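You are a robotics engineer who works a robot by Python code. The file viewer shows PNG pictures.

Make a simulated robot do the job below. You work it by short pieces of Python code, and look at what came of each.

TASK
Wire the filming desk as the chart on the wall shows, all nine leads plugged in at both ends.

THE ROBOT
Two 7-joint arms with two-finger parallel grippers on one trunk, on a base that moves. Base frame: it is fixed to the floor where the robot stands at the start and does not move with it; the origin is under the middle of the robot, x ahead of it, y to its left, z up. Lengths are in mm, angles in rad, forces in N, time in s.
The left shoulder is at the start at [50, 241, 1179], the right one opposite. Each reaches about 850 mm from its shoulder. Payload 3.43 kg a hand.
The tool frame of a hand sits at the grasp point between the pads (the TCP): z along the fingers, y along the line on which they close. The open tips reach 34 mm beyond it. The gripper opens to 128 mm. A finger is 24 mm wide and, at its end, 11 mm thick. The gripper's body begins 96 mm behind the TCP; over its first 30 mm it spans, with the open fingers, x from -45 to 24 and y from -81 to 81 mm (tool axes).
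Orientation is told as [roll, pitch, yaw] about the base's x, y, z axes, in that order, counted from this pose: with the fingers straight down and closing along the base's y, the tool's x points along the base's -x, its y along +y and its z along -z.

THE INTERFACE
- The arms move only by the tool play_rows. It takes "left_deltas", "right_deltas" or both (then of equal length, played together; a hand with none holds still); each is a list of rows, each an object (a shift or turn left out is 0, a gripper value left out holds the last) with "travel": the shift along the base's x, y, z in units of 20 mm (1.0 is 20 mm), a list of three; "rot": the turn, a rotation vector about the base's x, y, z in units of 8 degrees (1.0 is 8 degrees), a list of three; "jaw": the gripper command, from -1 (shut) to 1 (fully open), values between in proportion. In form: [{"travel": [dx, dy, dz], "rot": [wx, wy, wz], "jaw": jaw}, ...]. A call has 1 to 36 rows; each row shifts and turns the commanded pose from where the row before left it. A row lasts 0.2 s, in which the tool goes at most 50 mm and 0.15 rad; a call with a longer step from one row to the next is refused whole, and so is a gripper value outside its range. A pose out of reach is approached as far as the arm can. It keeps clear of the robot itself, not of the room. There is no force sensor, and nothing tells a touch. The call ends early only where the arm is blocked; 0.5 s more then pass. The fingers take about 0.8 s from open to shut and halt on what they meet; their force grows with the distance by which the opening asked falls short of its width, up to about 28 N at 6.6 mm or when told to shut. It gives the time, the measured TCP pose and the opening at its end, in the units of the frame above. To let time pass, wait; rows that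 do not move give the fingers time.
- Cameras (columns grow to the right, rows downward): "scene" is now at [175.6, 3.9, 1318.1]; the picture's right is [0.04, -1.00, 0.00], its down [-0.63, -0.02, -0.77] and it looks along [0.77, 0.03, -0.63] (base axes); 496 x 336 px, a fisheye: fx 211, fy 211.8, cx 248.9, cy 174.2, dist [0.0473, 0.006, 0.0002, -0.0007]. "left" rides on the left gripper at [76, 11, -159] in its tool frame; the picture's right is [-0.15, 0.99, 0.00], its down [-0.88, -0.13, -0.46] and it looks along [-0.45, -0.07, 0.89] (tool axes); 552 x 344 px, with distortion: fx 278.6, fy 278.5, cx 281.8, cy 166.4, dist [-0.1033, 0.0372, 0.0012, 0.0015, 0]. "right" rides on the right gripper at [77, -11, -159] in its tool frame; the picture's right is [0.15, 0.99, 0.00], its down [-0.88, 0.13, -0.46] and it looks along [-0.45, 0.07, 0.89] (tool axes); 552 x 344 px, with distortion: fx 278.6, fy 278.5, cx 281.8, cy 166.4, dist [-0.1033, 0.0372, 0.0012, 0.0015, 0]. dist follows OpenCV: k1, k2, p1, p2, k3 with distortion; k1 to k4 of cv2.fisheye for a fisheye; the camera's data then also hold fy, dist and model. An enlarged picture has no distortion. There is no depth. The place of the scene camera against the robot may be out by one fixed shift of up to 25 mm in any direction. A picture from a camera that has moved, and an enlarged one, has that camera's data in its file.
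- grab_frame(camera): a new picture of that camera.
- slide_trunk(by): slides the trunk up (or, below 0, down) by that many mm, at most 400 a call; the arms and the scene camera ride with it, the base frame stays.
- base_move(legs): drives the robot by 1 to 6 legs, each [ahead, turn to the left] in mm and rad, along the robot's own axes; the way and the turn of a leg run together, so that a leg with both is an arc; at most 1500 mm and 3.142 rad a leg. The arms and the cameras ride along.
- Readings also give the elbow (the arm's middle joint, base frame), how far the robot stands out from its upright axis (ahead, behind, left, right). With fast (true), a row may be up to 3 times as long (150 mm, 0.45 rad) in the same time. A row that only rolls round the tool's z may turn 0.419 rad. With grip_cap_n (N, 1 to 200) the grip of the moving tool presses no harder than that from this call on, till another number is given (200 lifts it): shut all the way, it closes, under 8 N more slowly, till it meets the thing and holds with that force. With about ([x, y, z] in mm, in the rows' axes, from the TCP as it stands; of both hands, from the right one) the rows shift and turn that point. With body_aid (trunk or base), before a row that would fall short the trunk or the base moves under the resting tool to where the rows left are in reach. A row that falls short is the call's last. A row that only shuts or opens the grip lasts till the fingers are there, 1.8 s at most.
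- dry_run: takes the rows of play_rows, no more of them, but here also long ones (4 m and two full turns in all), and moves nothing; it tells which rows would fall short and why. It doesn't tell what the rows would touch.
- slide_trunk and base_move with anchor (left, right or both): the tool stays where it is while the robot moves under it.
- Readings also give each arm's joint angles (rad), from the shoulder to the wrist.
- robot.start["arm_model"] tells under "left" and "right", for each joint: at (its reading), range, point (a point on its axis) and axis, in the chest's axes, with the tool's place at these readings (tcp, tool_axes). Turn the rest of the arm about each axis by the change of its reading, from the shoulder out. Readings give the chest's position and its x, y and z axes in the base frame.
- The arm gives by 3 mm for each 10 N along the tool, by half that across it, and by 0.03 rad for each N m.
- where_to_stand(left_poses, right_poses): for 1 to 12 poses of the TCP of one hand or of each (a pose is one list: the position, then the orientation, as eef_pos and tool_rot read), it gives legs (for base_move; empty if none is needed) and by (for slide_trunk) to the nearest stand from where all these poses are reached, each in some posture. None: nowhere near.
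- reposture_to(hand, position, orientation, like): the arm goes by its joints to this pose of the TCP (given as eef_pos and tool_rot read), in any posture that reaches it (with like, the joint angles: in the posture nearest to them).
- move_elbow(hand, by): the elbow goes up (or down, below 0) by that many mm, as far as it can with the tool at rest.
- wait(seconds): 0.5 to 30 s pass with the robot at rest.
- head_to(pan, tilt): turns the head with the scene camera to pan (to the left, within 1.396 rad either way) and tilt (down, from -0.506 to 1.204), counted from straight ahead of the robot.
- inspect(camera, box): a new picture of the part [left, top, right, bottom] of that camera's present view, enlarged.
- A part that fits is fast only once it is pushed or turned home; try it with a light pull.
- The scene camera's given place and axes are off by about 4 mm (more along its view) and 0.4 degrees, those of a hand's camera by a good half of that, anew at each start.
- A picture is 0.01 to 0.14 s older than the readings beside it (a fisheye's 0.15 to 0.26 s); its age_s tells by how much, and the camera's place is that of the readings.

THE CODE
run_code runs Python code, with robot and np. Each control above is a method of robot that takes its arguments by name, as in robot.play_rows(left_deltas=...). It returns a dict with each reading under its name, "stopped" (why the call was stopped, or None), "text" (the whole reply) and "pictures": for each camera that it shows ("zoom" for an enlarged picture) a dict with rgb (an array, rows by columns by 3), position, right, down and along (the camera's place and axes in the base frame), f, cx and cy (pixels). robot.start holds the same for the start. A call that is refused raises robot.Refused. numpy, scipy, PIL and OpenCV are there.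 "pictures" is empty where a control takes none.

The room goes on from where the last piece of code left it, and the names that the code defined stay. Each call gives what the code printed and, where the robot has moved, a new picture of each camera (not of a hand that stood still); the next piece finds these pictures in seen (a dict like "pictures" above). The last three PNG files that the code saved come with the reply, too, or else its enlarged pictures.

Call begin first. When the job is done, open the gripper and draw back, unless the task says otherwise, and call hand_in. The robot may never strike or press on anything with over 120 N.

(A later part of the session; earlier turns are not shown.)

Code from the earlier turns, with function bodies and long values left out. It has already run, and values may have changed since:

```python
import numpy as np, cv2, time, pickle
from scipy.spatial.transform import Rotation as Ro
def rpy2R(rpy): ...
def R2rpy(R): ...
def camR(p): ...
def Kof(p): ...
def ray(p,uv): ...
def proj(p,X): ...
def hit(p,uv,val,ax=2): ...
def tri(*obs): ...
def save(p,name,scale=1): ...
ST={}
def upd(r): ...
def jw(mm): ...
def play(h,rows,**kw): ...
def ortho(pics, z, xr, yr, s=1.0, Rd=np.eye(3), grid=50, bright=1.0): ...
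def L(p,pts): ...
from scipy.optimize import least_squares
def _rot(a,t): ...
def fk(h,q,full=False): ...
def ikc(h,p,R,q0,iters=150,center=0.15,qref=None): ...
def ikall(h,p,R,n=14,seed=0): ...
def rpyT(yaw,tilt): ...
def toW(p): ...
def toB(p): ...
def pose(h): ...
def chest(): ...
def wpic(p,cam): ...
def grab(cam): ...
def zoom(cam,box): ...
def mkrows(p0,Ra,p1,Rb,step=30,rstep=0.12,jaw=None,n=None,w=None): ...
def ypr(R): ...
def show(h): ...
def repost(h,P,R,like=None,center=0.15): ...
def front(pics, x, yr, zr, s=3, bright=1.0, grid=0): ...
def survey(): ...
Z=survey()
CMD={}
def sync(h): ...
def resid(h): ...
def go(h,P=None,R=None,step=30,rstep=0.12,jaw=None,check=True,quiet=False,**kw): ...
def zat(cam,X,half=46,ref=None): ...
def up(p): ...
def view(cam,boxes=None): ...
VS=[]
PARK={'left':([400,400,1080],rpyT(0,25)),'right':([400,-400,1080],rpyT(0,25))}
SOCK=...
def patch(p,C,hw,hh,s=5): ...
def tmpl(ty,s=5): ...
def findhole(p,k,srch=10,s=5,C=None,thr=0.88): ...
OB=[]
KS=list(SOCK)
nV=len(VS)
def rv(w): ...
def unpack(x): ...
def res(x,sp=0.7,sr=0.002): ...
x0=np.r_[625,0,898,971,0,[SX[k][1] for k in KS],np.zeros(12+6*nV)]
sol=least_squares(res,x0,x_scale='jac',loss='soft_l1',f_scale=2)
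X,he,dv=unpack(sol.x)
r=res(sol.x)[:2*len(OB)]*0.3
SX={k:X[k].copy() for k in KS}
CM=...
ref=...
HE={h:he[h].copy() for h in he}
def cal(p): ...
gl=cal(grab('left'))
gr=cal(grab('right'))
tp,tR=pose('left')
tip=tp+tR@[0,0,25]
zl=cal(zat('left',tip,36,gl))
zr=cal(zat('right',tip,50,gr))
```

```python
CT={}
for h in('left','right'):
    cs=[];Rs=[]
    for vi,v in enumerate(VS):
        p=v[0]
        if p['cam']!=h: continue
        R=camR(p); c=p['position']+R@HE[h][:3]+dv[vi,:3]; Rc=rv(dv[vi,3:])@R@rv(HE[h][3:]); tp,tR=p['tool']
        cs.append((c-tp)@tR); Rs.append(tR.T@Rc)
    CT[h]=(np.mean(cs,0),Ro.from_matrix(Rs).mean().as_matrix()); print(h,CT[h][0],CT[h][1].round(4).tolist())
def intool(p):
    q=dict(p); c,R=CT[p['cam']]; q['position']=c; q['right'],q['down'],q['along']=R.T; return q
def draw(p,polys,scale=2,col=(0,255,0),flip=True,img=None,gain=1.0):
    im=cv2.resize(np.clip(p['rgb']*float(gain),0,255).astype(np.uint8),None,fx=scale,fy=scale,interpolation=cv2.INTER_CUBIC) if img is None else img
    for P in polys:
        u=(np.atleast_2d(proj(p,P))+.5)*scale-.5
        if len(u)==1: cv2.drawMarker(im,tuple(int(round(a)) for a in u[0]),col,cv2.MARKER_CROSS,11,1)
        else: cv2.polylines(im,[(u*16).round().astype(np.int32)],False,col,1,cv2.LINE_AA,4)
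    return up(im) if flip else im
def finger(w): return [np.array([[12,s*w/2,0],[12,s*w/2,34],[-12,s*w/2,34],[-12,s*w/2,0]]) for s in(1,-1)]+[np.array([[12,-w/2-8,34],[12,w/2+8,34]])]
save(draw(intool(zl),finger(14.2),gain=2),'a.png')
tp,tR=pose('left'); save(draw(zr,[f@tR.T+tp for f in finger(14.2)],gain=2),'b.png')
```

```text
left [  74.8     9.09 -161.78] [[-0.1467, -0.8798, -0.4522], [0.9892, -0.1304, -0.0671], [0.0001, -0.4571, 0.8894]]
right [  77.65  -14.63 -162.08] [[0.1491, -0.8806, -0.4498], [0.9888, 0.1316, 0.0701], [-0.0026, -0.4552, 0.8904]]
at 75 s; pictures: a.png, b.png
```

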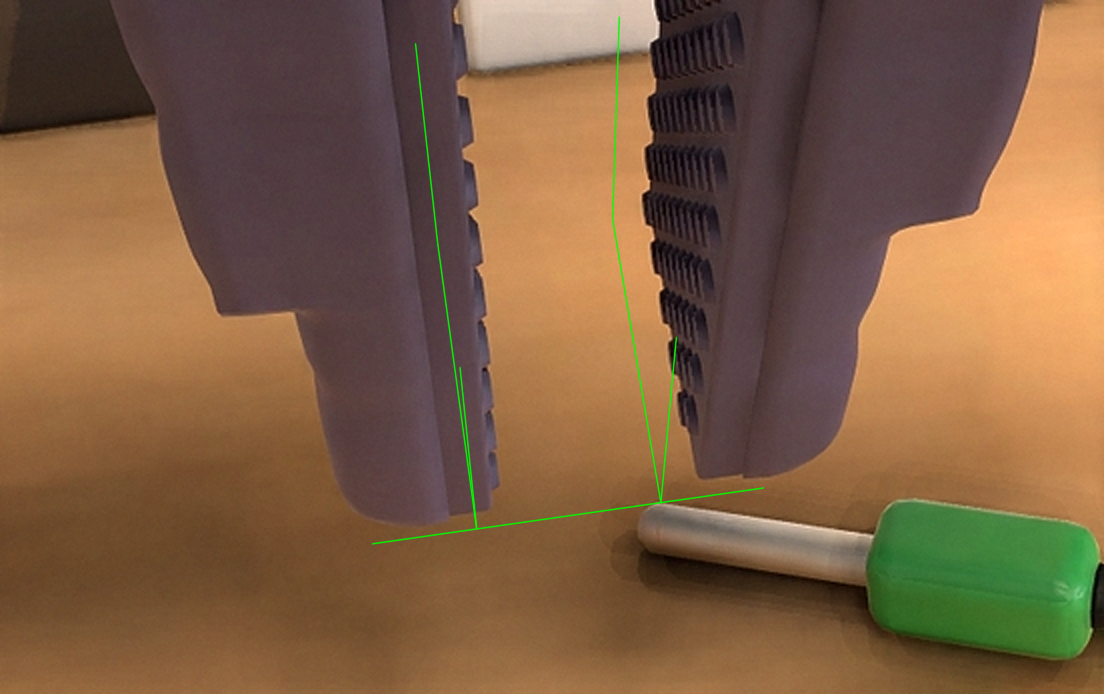

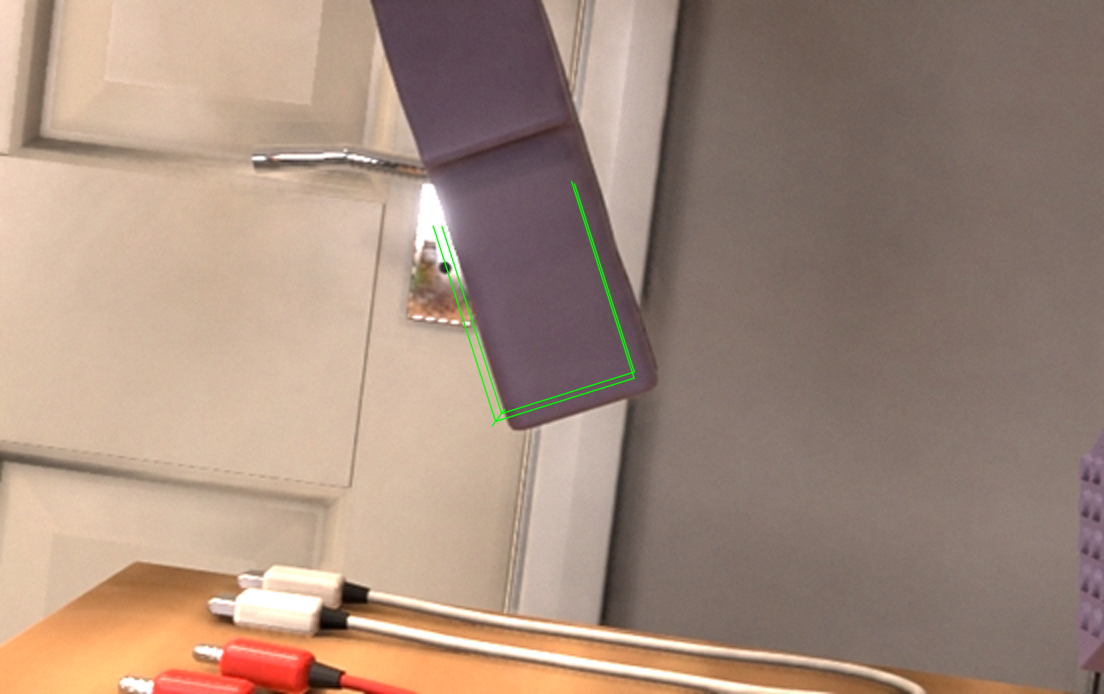

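```python
go('right',[420,-200,1040],rpyT(45,45)); go('right',[400,-200,1000],rpyT(0,0)); go('left',[420,200,1000],rpyT(0,0))
def rect(p,O,ex,ey,hw,hh,s):
    # picture right = ex, picture down = ey
    a,b=np.meshgrid((np.arange(2*hw*s)+.5)/s-hw,(np.arange(2*hh*s)+.5)/s-hh)
    P=np.array(O,float)+a[...,None]*np.array(ex,float)+b[...,None]*np.array(ey,float)
    uv=proj(p,P.reshape(-1,3)).astype(np.float32).reshape(a.shape+(2,))
    return cv2.remap(p['rgb'],uv[...,0],uv[...,1],cv2.INTER_CUBIC)
FC={}; rowsim=[]
for w in(20,128):
    ims=[]
    for h in('left','right'):
        go(h,jaw=jw(w),quiet=True); upd(robot.wait(seconds=1)); g=intool(grab(h)); ww=ST[h+'_gripper_width']; print(h,ww)
        for s in(1,-1):
            C=np.array([12,s*(ww/2+1),34.]); z=intool(zat(h,C,28,g)); FC[h,w,s]=(z,C)
            im=rect(z,C,[0,-1,0],[1,0,0],7,7,25); im=np.clip(im*2.5,0,255).astype(np.uint8)
            for i in range(-6,7):
                for j in range(-6,7): cv2.circle(im,(175+25*i,175+25*j),2 if i==j==0 else 1,(0,255,0) if i==j==0 else (255,255,255),-1)
            ims.append(im)
    rowsim.append(np.hstack(ims))
save(np.vstack(rowsim),'a.png')
```

```text
right cmd [ 420. -200. 1040.] [45. 45.  0.] res [-1.83 -0.56  0.1   0.12 -0.17  0.17] w 128.1 q [ 1.6   1.45 -1.49  2.38  1.52 -0.86  0.18]
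right cmd [ 400. -200. 1000.] [ 0. -0.  0.] res [-0.84 -1.19  2.2   0.   -0.23  0.18] w 128.1 q [ 1.76  0.87 -1.6   2.03  1.73 -1.62  1.15]
left cmd [ 420.  200. 1000.] [ 0. -0.  0.] res [ 2.04  2.19  1.6  -0.46 -0.    0.07] w 14.4 q [ 1.74  0.86 -1.59  1.95  1.72 -1.63  1.1 ]
left 20.4
right 19.9
left 127.5
right 127.8
at 89 s; pictures: scene, right, left, a.png
```

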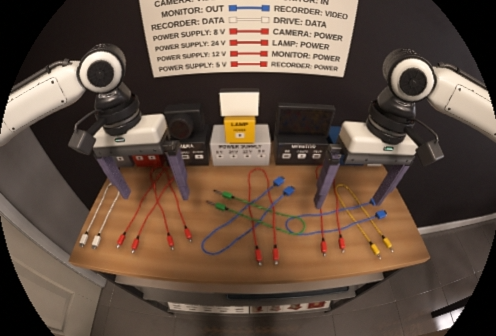

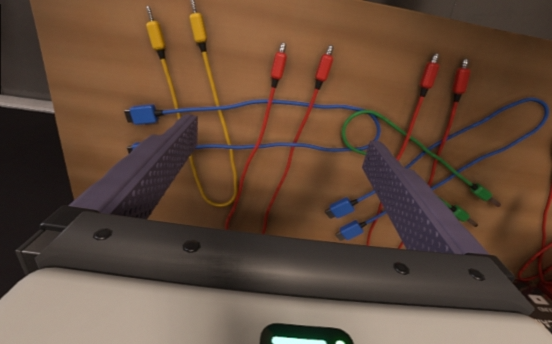

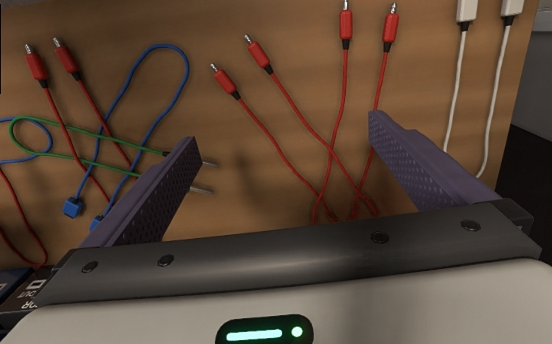

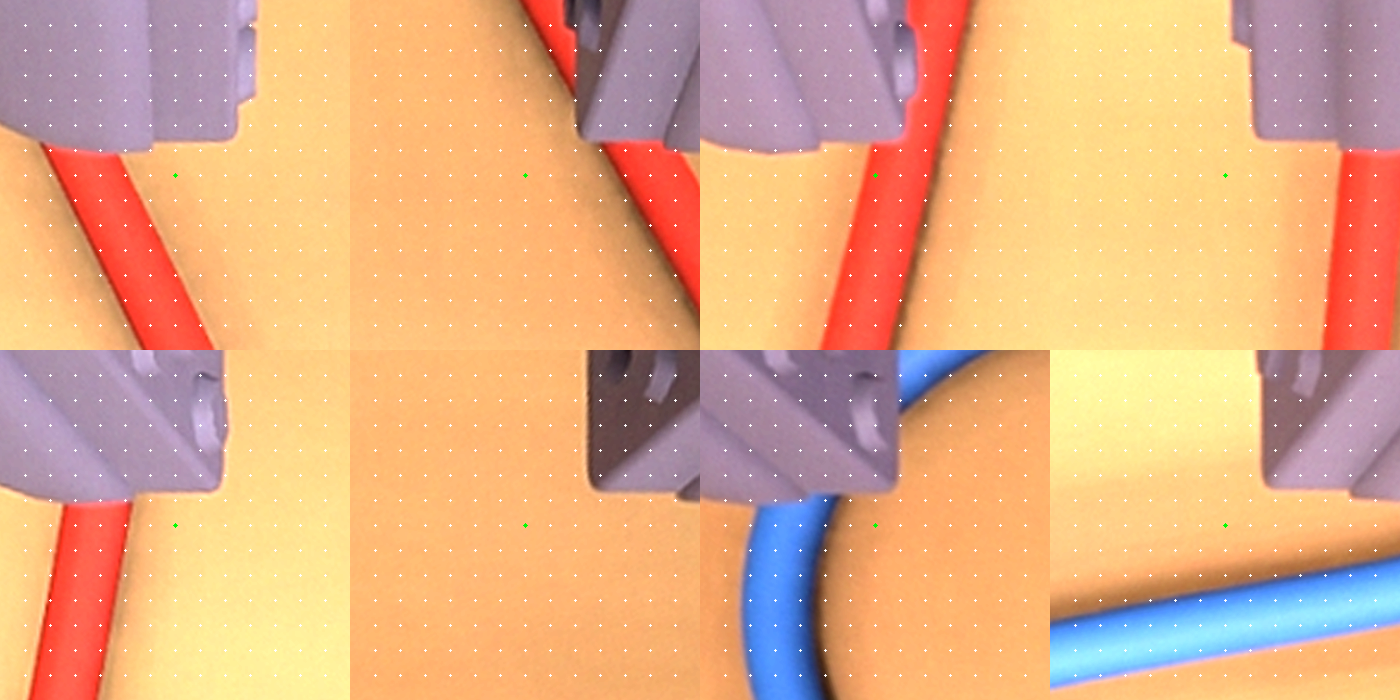

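```python
for h,d in(('left',[0.4,2.27,0.5]),('right',[0.4,1.24,0.5])):
    CT[h]=(CT[h][0]+d,CT[h][1]); HE[h][:3]+=CT[h][1].T@np.array(d)
def res2(x): return np.r_[res(x),(x[23:26]-HE['left'][:3])/0.1,(x[29:32]-HE['right'][:3])/0.1]
sol=least_squares(res2,sol.x,x_scale='jac',loss='soft_l1',f_scale=2); X,he,dv=unpack(sol.x)
print(res(sol.x)[:2*len(OB)].std()*.3, sol.x[:5]); HE={h:he[h].copy() for h in he}; print(HE, dv[:9].mean(0),dv[9:].mean(0),dv.std(0))
SX={k:X[k].copy() for k in KS}
for k in KS: print(k,SX[k])
def setpose(p,c,R):
    q=dict(p); q['position']=np.array(c); q['right'],q['down'],q['along']=R.T; q['cal']=True; return q
VR=[]
for vi,v in enumerate(VS):
    p=cal(v[0]); VR.append([setpose(t,p['position']+dv[vi,:3],rv(dv[vi,3:])@camR(p)) for t in v])
a=front(VR[0],SX['p12'][0],(-70,120),(855,960),6,grid=10,bright=1.3); save(a,'a.png')
a=front(VR[11],SX['rec_pow'][0],(-410,-220),(855,960),6,grid=10,bright=1.6); save(a,'b.png')
```

```text
0.08309679074725419 [622.33  -0.   900.6  973.6   -0.09]
{'left': array([ 1.43,  1.38, -1.58, -0.  ,  0.  , -0.  ]), 'right': array([-1.61, -1.61, -2.58,  0.  ,  0.  , -0.  ])} [-0.05 -0.14  0.05  0.   -0.    0.  ] [-0.01  0.16 -0.    0.   -0.    0.  ] [0.72 0.66 0.49 0.   0.   0.  ]
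mic [621.64 415.33 900.6 ]
mix_in [621.76 342.35 900.6 ]
mix_out [621.83 298.37 900.6 ]
cam_snd [621.94 233.44 900.6 ]
cam_vid [622.01 190.51 900.6 ]
cam_pow [622.09 147.57 900.6 ]
p8 [622.19  85.64 900.6 ]
p24 [622.26  45.65 900.6 ]
p12 [622.32   5.68 900.6 ]
p5 [622.39 -34.31 900.6 ]
mon_in [ 622.52 -108.29  900.6 ]
mon_pow [ 622.59 -154.29  900.6 ]
mon_out [ 622.67 -200.28  900.6 ]
rec_vid [ 622.78 -268.31  900.6 ]
rec_pow [ 622.86 -311.33  900.6 ]
rec_dat [ 622.93 -354.37  900.6 ]
drv [ 623.04 -421.43  900.6 ]
lamp [622.2   25.75 973.6 ]
at 89 s; pictures: a.png, b.png
```

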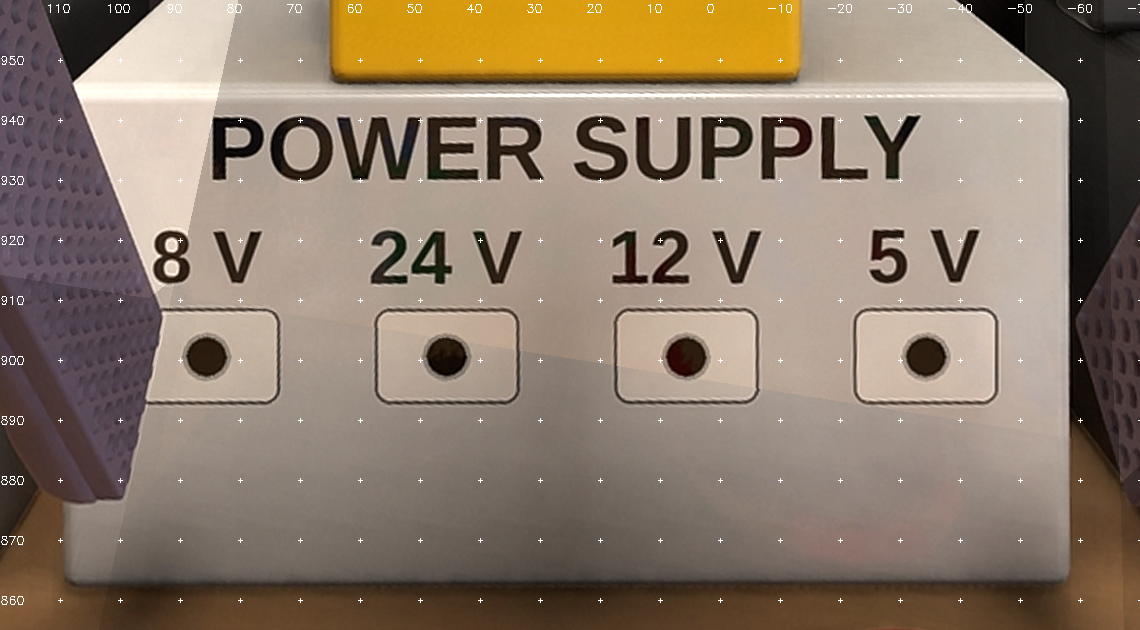

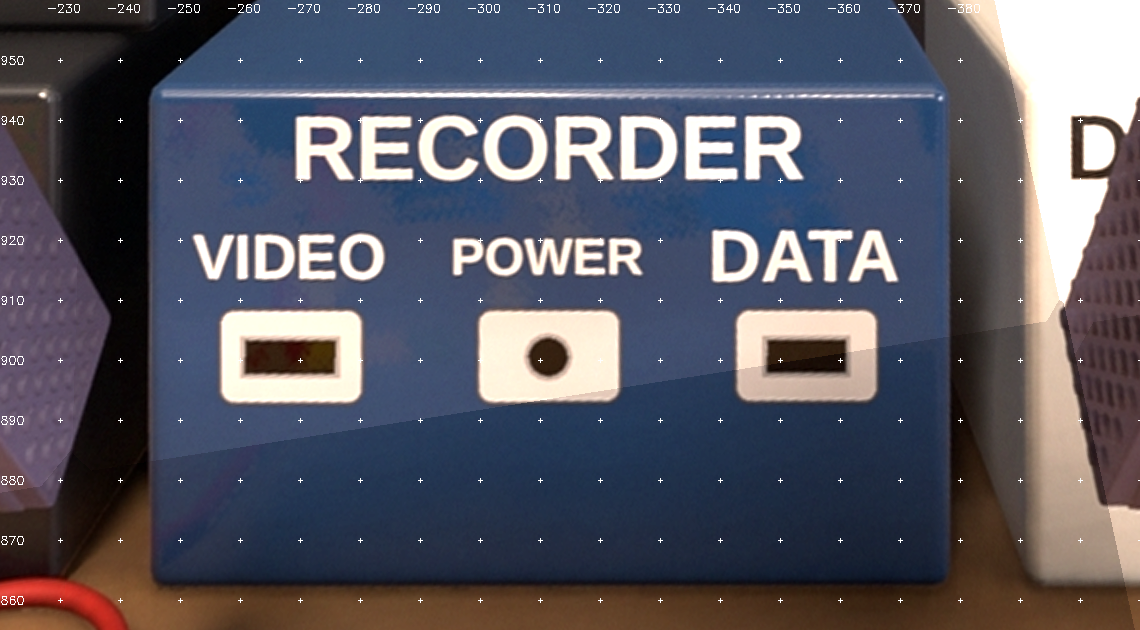

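```python
ZD=862.4
def avgcam(p):
    # average the two noisy estimates of a hand camera's pose
    q=cal(p); tp,tR=p['tool']; c,R=CT[p['cam']]
    return setpose(p,(q['position']+tp+tR@c)/2,Ro.from_matrix([camR(q),tR@R]).mean().as_matrix())
def lookpose(h,X,yaw,tilt,d=215):
    R=rpyT(yaw,tilt); c,Rc=CT[h]; return np.array(X,float)-R@(c+Rc[:,2]*d),R
def gridim(im,s,step=5):
    im=im.copy(); H,W=im.shape[:2]
    for i in range(-40,41):
        for j in range(-40,41):
            x=int(W/2+i*step*s); y=int(H/2+j*step*s)
            if 0<=x<W and 0<=y<H: cv2.circle(im,(x,y),2 if i==j==0 else 1,(0,255,0) if i==j==0 else (255,255,255),-1)
    return im
# scene camera calibration on the sockets
go('left',*PARK['left'],quiet=True); go('right',*PARK['right'],quiet=True)
F=[zoom('scene',b) for b in ([105,115,190,190],[170,110,255,190],[235,110,320,190],[310,115,395,190])]
so=[]
for p in F:
    for k in SOCK:
        f=findhole(p,k,srch=14,thr=0.8)
        if f: so.append((k,p,proj(p,f[0])))
print(len(so))
def rs(x):
    r=[]
    for k,p,u in so:
        R=camR(p); r+=list(proj(setpose(p,p['position']+x[:3],R@rv(x[3:])),SX[k])-u)
    return np.r_[np.array(r)/0.3,x[:3]/10,x[3:]/0.006]
s=least_squares(rs,np.zeros(6),x_scale='jac',loss='soft_l1'); print(s.x[:3],np.degrees(s.x[3:]),rs(s.x)[:-6].std()*.3); SE=s.x
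def scal(p): return setpose(p,p['position']+SE[:3],camR(p)@rv(SE[3:]))
def smap(name='o.png',z=None):
    global Z
    Z=[scal(p) for p in survey()]; save(ortho(Z,ZD+7 if z is None else z,(260,660),(-480,480),1.5,bright=1.2),name)
smap()
```

```text
7
[-10.42  10.59 -10.9 ] [ 0.33  0.35 -0.03] 0.15387479052578495
at 93 s; pictures: scene, right, left, o.png
```

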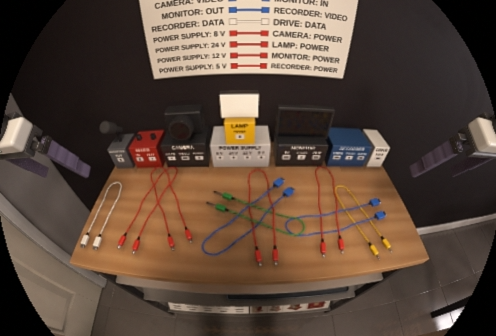

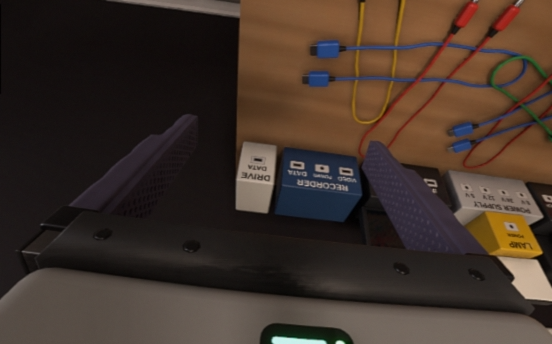

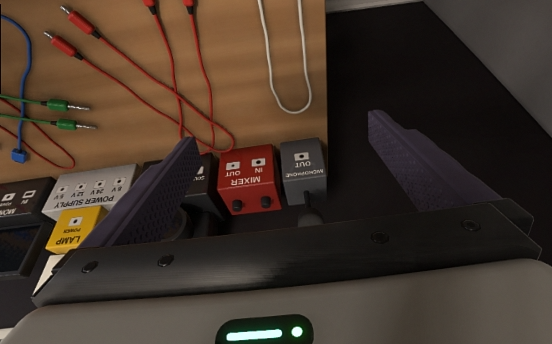

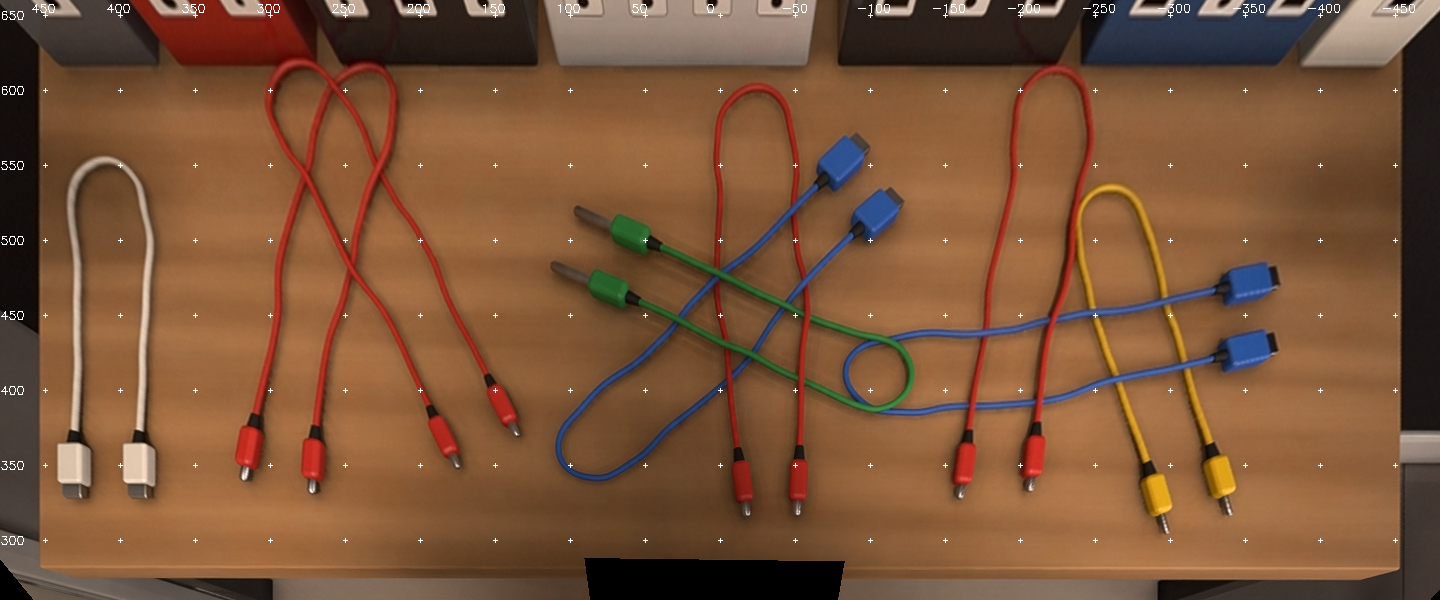

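```python
PV={}
def shot(h,name,X,yaw,tilt,zt=ZD+70,half=34):
    R=rpyT(yaw,tilt); X=np.array(X,float)
    if tilt<20:
        d=R@CT[h][1][:,2]; P=X-d*(zt-X[2])/(-d[2])
    else: P=np.r_[X[:2]-10*np.array([np.cos(np.radians(yaw)),np.sin(np.radians(yaw))]),zt]
    if np.linalg.norm(P-CMD[h][0])>120: go(h,np.r_[CMD[h][0][:2],max(CMD[h][0][2],zt+40)],quiet=True); go(h,P+[0,0,40],R,quiet=True)
    go(h,P,R); z=avgcam(zat(h,X,half,cal(grab(h)))); PV.setdefault(name,[]).append(z); return z
ims=[]
for name,X in(('white',[350,388,ZD+6]),('red',[358,271,ZD+6]),('green',[470,75,ZD+7])):
    a=shot('left',name,X,0,-15); b=shot('left',name,X,-60 if name!='green' else -10,40,zt=ZD+55)
    ims.append(np.hstack([up(a),up(b)]))
save(np.vstack(ims),'a.png',1.3)
```

```text
left cmd [336.46 392.4  932.4 ] [  0. -15.   0.] res [-1.93 -0.49  0.9  -0.06  0.3   0.08] w 127.5 q [ 1.57  1.37 -1.65  1.94  1.69 -1.72  0.59]
left cmd [345.   396.66 917.4 ] [-60.  40.   0.] res [ 2.38 -0.75  2.3   0.19 -0.09 -0.18] w 127.5 q [ 1.68  1.89 -1.93  1.98  2.09 -1.   -1.19]
left cmd [344.46 275.4  932.4 ] [  0. -15.   0.] res [ 0.92  0.94  0.9  -0.06  0.41  0.25] w 127.5 q [ 1.55  1.09 -1.61  2.02  1.76 -1.68  0.95]
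left cmd [353.   279.66 917.4 ] [-60.  40.   0.] res [ 2.86  0.43  1.6  -0.17  0.31 -0.1 ] w 127.5 q [ 1.35  1.72 -1.67  2.26  1.86 -0.72 -0.74]
left cmd [456.67  79.33 932.4 ] [  0. -15.   0.] res [ 3.78 -0.98  0.9  -0.17  0.24 -0.  ] w 127.5 q [ 1.58  0.35 -1.64  1.37  1.82 -1.65  1.03]
left cmd [460.15  76.74 917.4 ] [-10.  40.  -0.] res [ 1.41  0.94  1.   -0.13  0.26 -0.11] w 127.5 q [ 1.58  0.59 -1.85  2.23  0.68 -1.35  1.66]
at 113 s; pictures: scene, left, a.png
```

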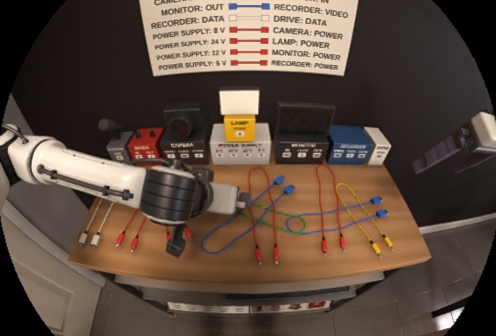

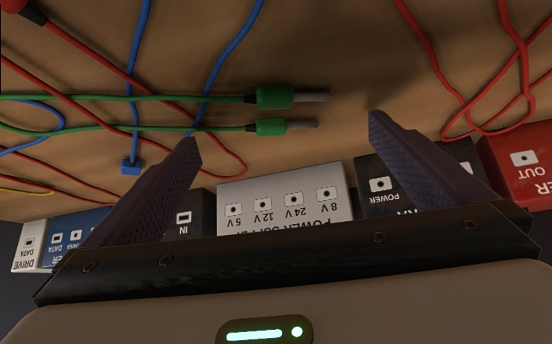

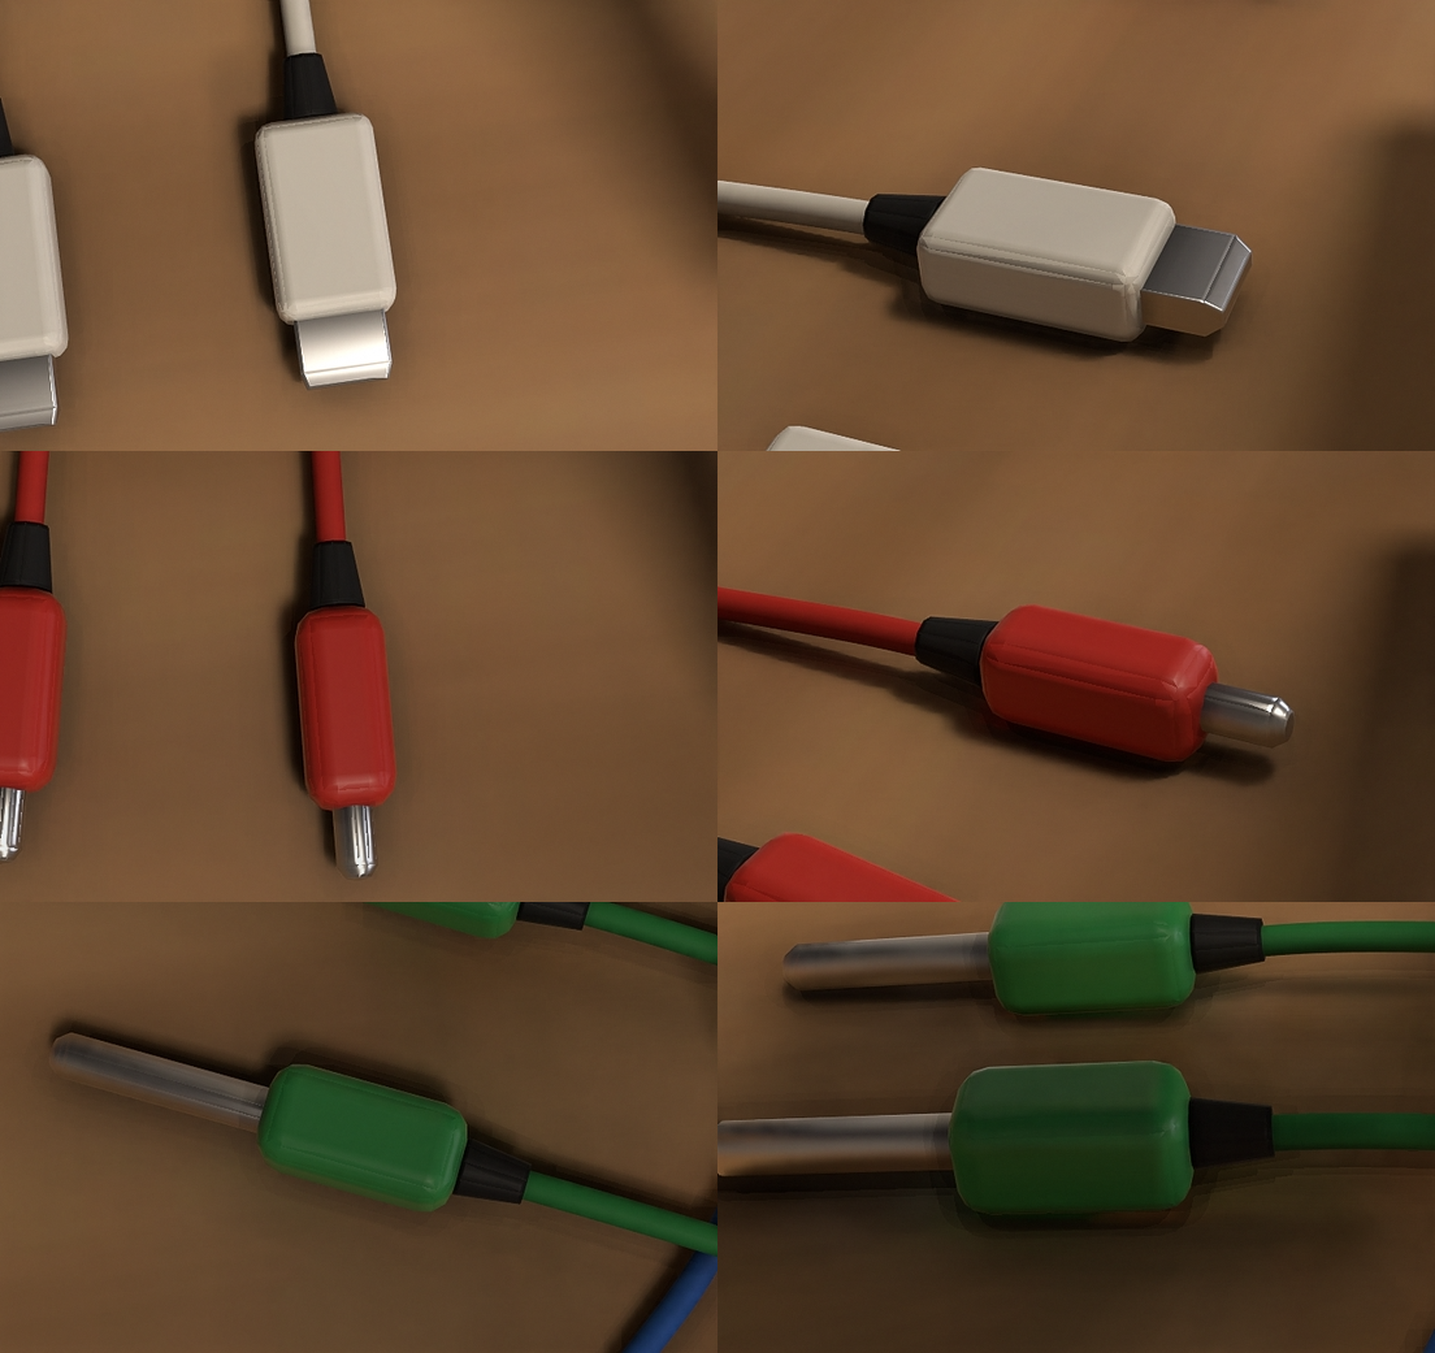

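```python
go('left',[450,150,1000],rpyT(0,25),quiet=True); go('left',*PARK['left'],quiet=True)
ims=[]
for name,X,yw in(('yellow',[338,-333,ZD+6],60),('blue',[428,-353,ZD+6],0)):
    a=shot('right',name,X,0,-15); b=shot('right',name,X,yw,40,zt=ZD+55)
    ims.append(np.hstack([up(a),up(b)]))
save(np.vstack(ims),'a.png',1.3)
go('right',[420,-360,1000],rpyT(0,25),quiet=True); go('right',*PARK['right'],quiet=True)
PL0={'white':([350,387.5],180),'red':([355,271],179),'green':([468,75],65),'yellow':([343,-333],196),'blue':([427,-351],-80)}
ims=[]
for n,(xy,yw) in PL0.items():
    e=np.array([np.cos(np.radians(yw)),np.sin(np.radians(yw)),0]); f=np.array([e[1],-e[0],0])
    ims.append(gridim(np.clip(rect(PV[n][0],np.r_[xy,ZD+6]+e*7,e,f,42,14,9)*1.3,0,255).astype(np.uint8),9))
save(np.vstack(ims),'b.png')
```

```text
right cmd [ 324.63 -337.6   932.4 ] [  0. -15.   0.] res [-4.1  -1.29  1.5  -0.17  0.18  0.05] w 127.8 q [ 1.54  1.28 -1.59  2.06  1.72 -1.72  0.78]
right cmd [ 333.   -341.66  917.4 ] [60. 40. -0.] res [-2.11 -0.22  2.2  -0.01  0.   -0.  ] w 127.8 q [ 1.51  1.87 -1.79  2.17  2.03 -0.88 -1.02]
right cmd [ 414.63 -357.6   932.4 ] [  0. -15.   0.] res [-2.03  0.28  1.    0.44  0.41  0.  ] w 127.8 q [ 1.55  1.07 -1.59  1.65  1.71 -1.76  0.58]
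right cmd [ 418.  -353.   917.4] [ 0. 40.  0.] res [-2.87  0.96  1.8   0.13  0.12 -0.17] w 127.8 q [ 1.32  1.62 -1.65  2.41  0.7  -0.92  1.09]
at 130 s; pictures: scene, left, a.png, b.png
```

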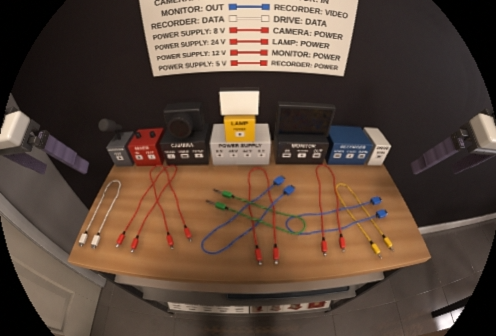

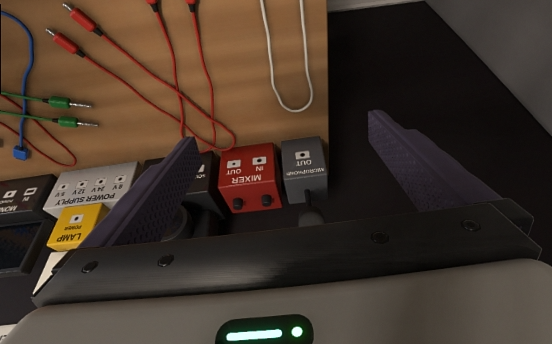

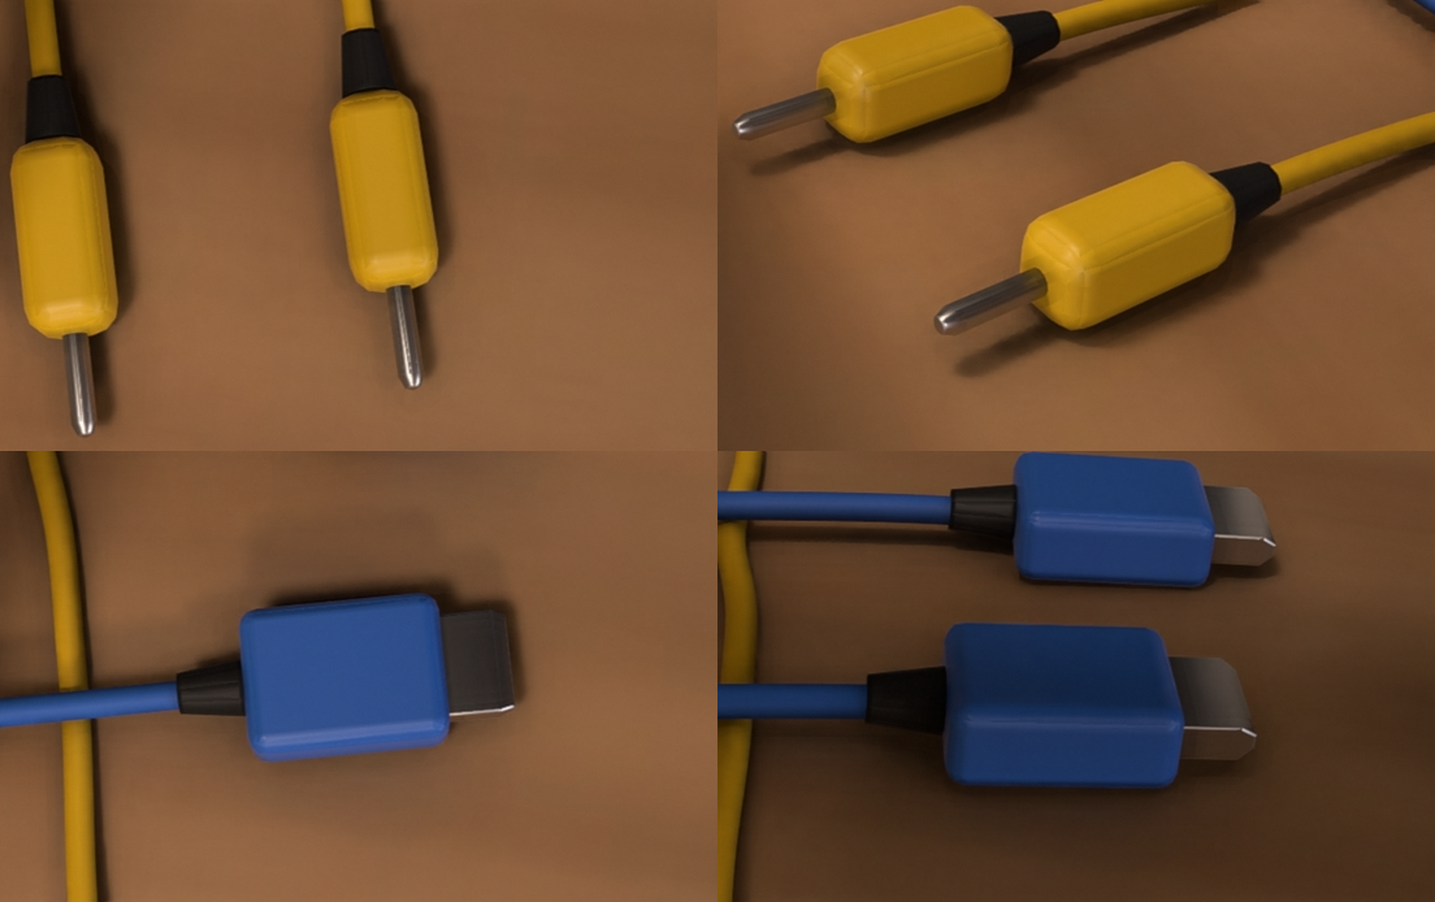

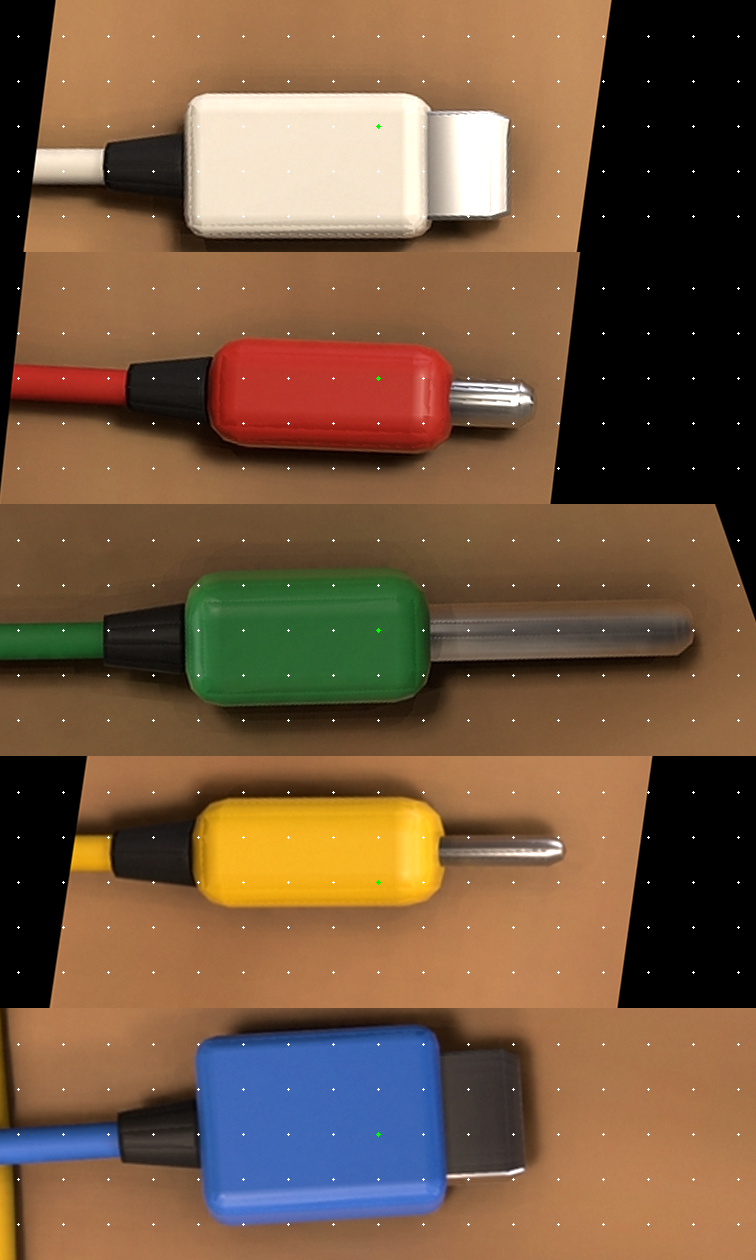

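```python
g=scal(grab('scene')); ims=[]
for X,half in(([545,265,ZD],26),([455,-20,ZD],28),([420,-150,ZD],26),([430,-255,ZD],26)):
    z=scal(zat('scene',X,half,g)); ims.append(z['rgb'])
save(np.clip(np.vstack([np.hstack(ims[:2]),np.hstack(ims[2:])])*1.3,0,255).astype(np.uint8),'a.png',1.3)
```

```text
at 130 s; pictures: a.png
```

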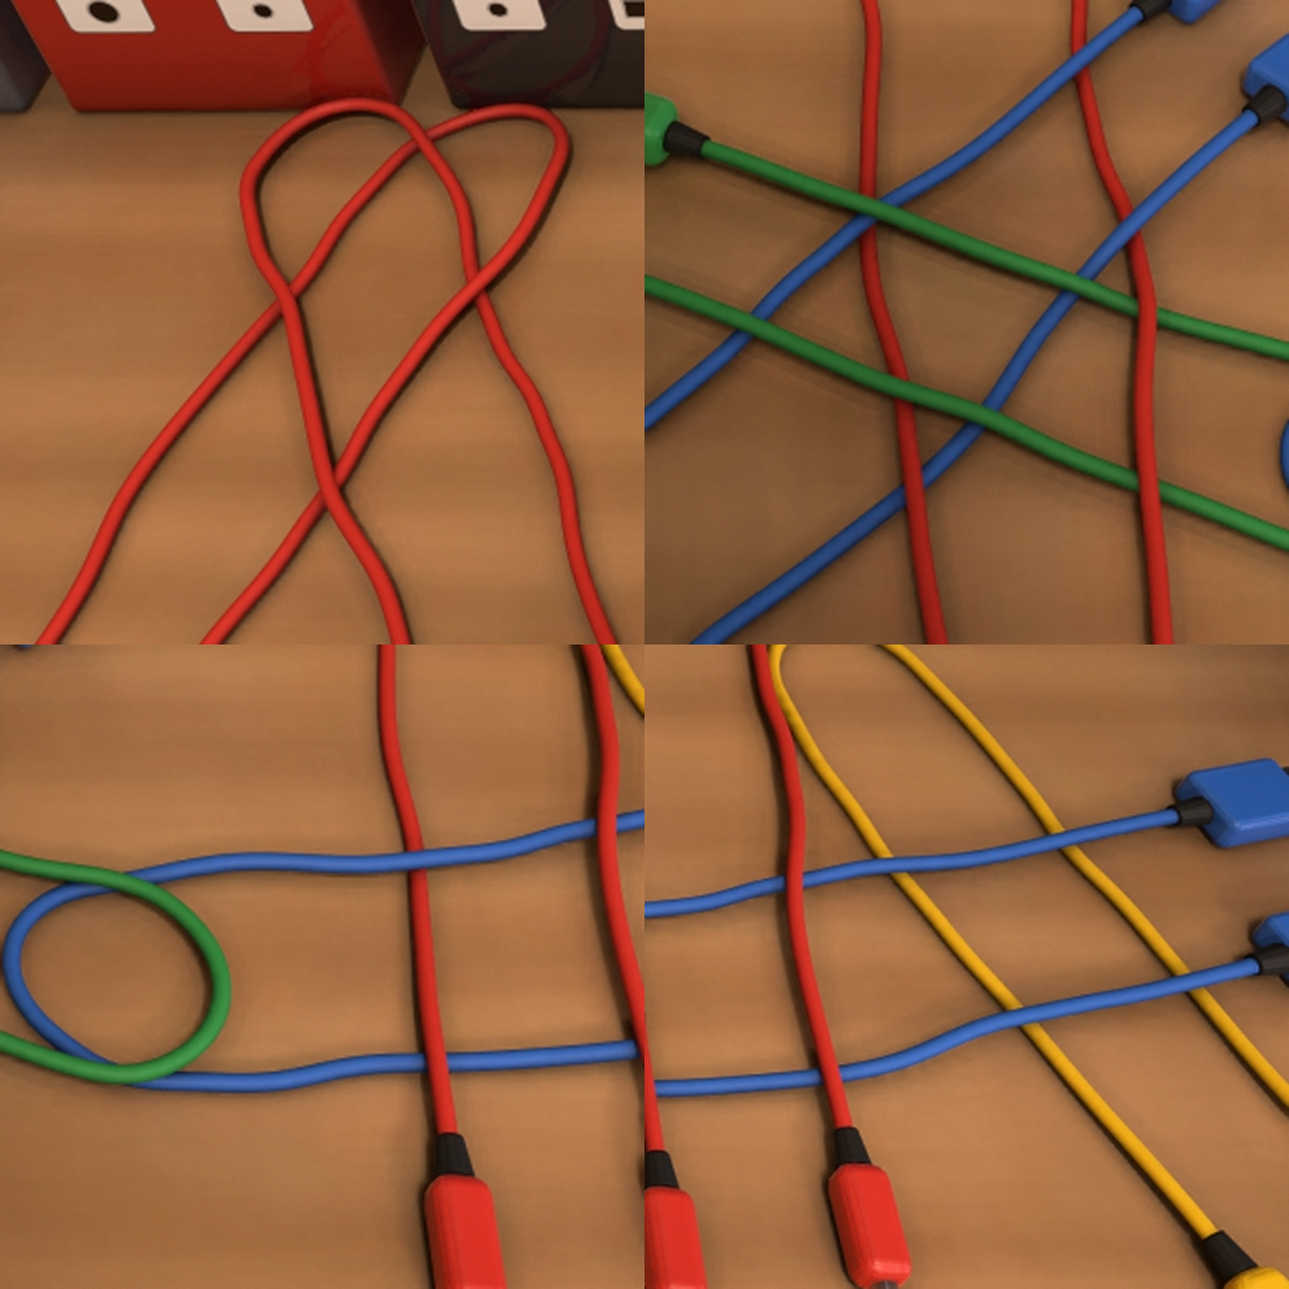

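```python
go('left',[470,300,1150],rpyT(-10,30),quiet=True)
gl=avgcam(grab('left')); 
zl=[avgcam(zat('left',X,60,gl)) for X in([622,410,1020],[622,190,1010],[622,25,1050])]
go('left',*PARK['left'],quiet=True)
g=scal(grab('scene')); zs=[scal(zat('scene',X,30,g)) for X in([622,410,1020],[622,190,1010],[622,25,1050])]
print(gl['position'],g['position'])
save(np.vstack([front(zl,622,(-60,480),(930,1130),2.5,grid=20,bright=2.2),front(zs,622,(-60,480),(930,1130),2.5,grid=20,bright=2.2)]),'a.png')
```

```text
[ 329.53  335.32 1255.77] [ 159.01    9.75 1293.1 ]
at 133 s; pictures: scene, a.png
```

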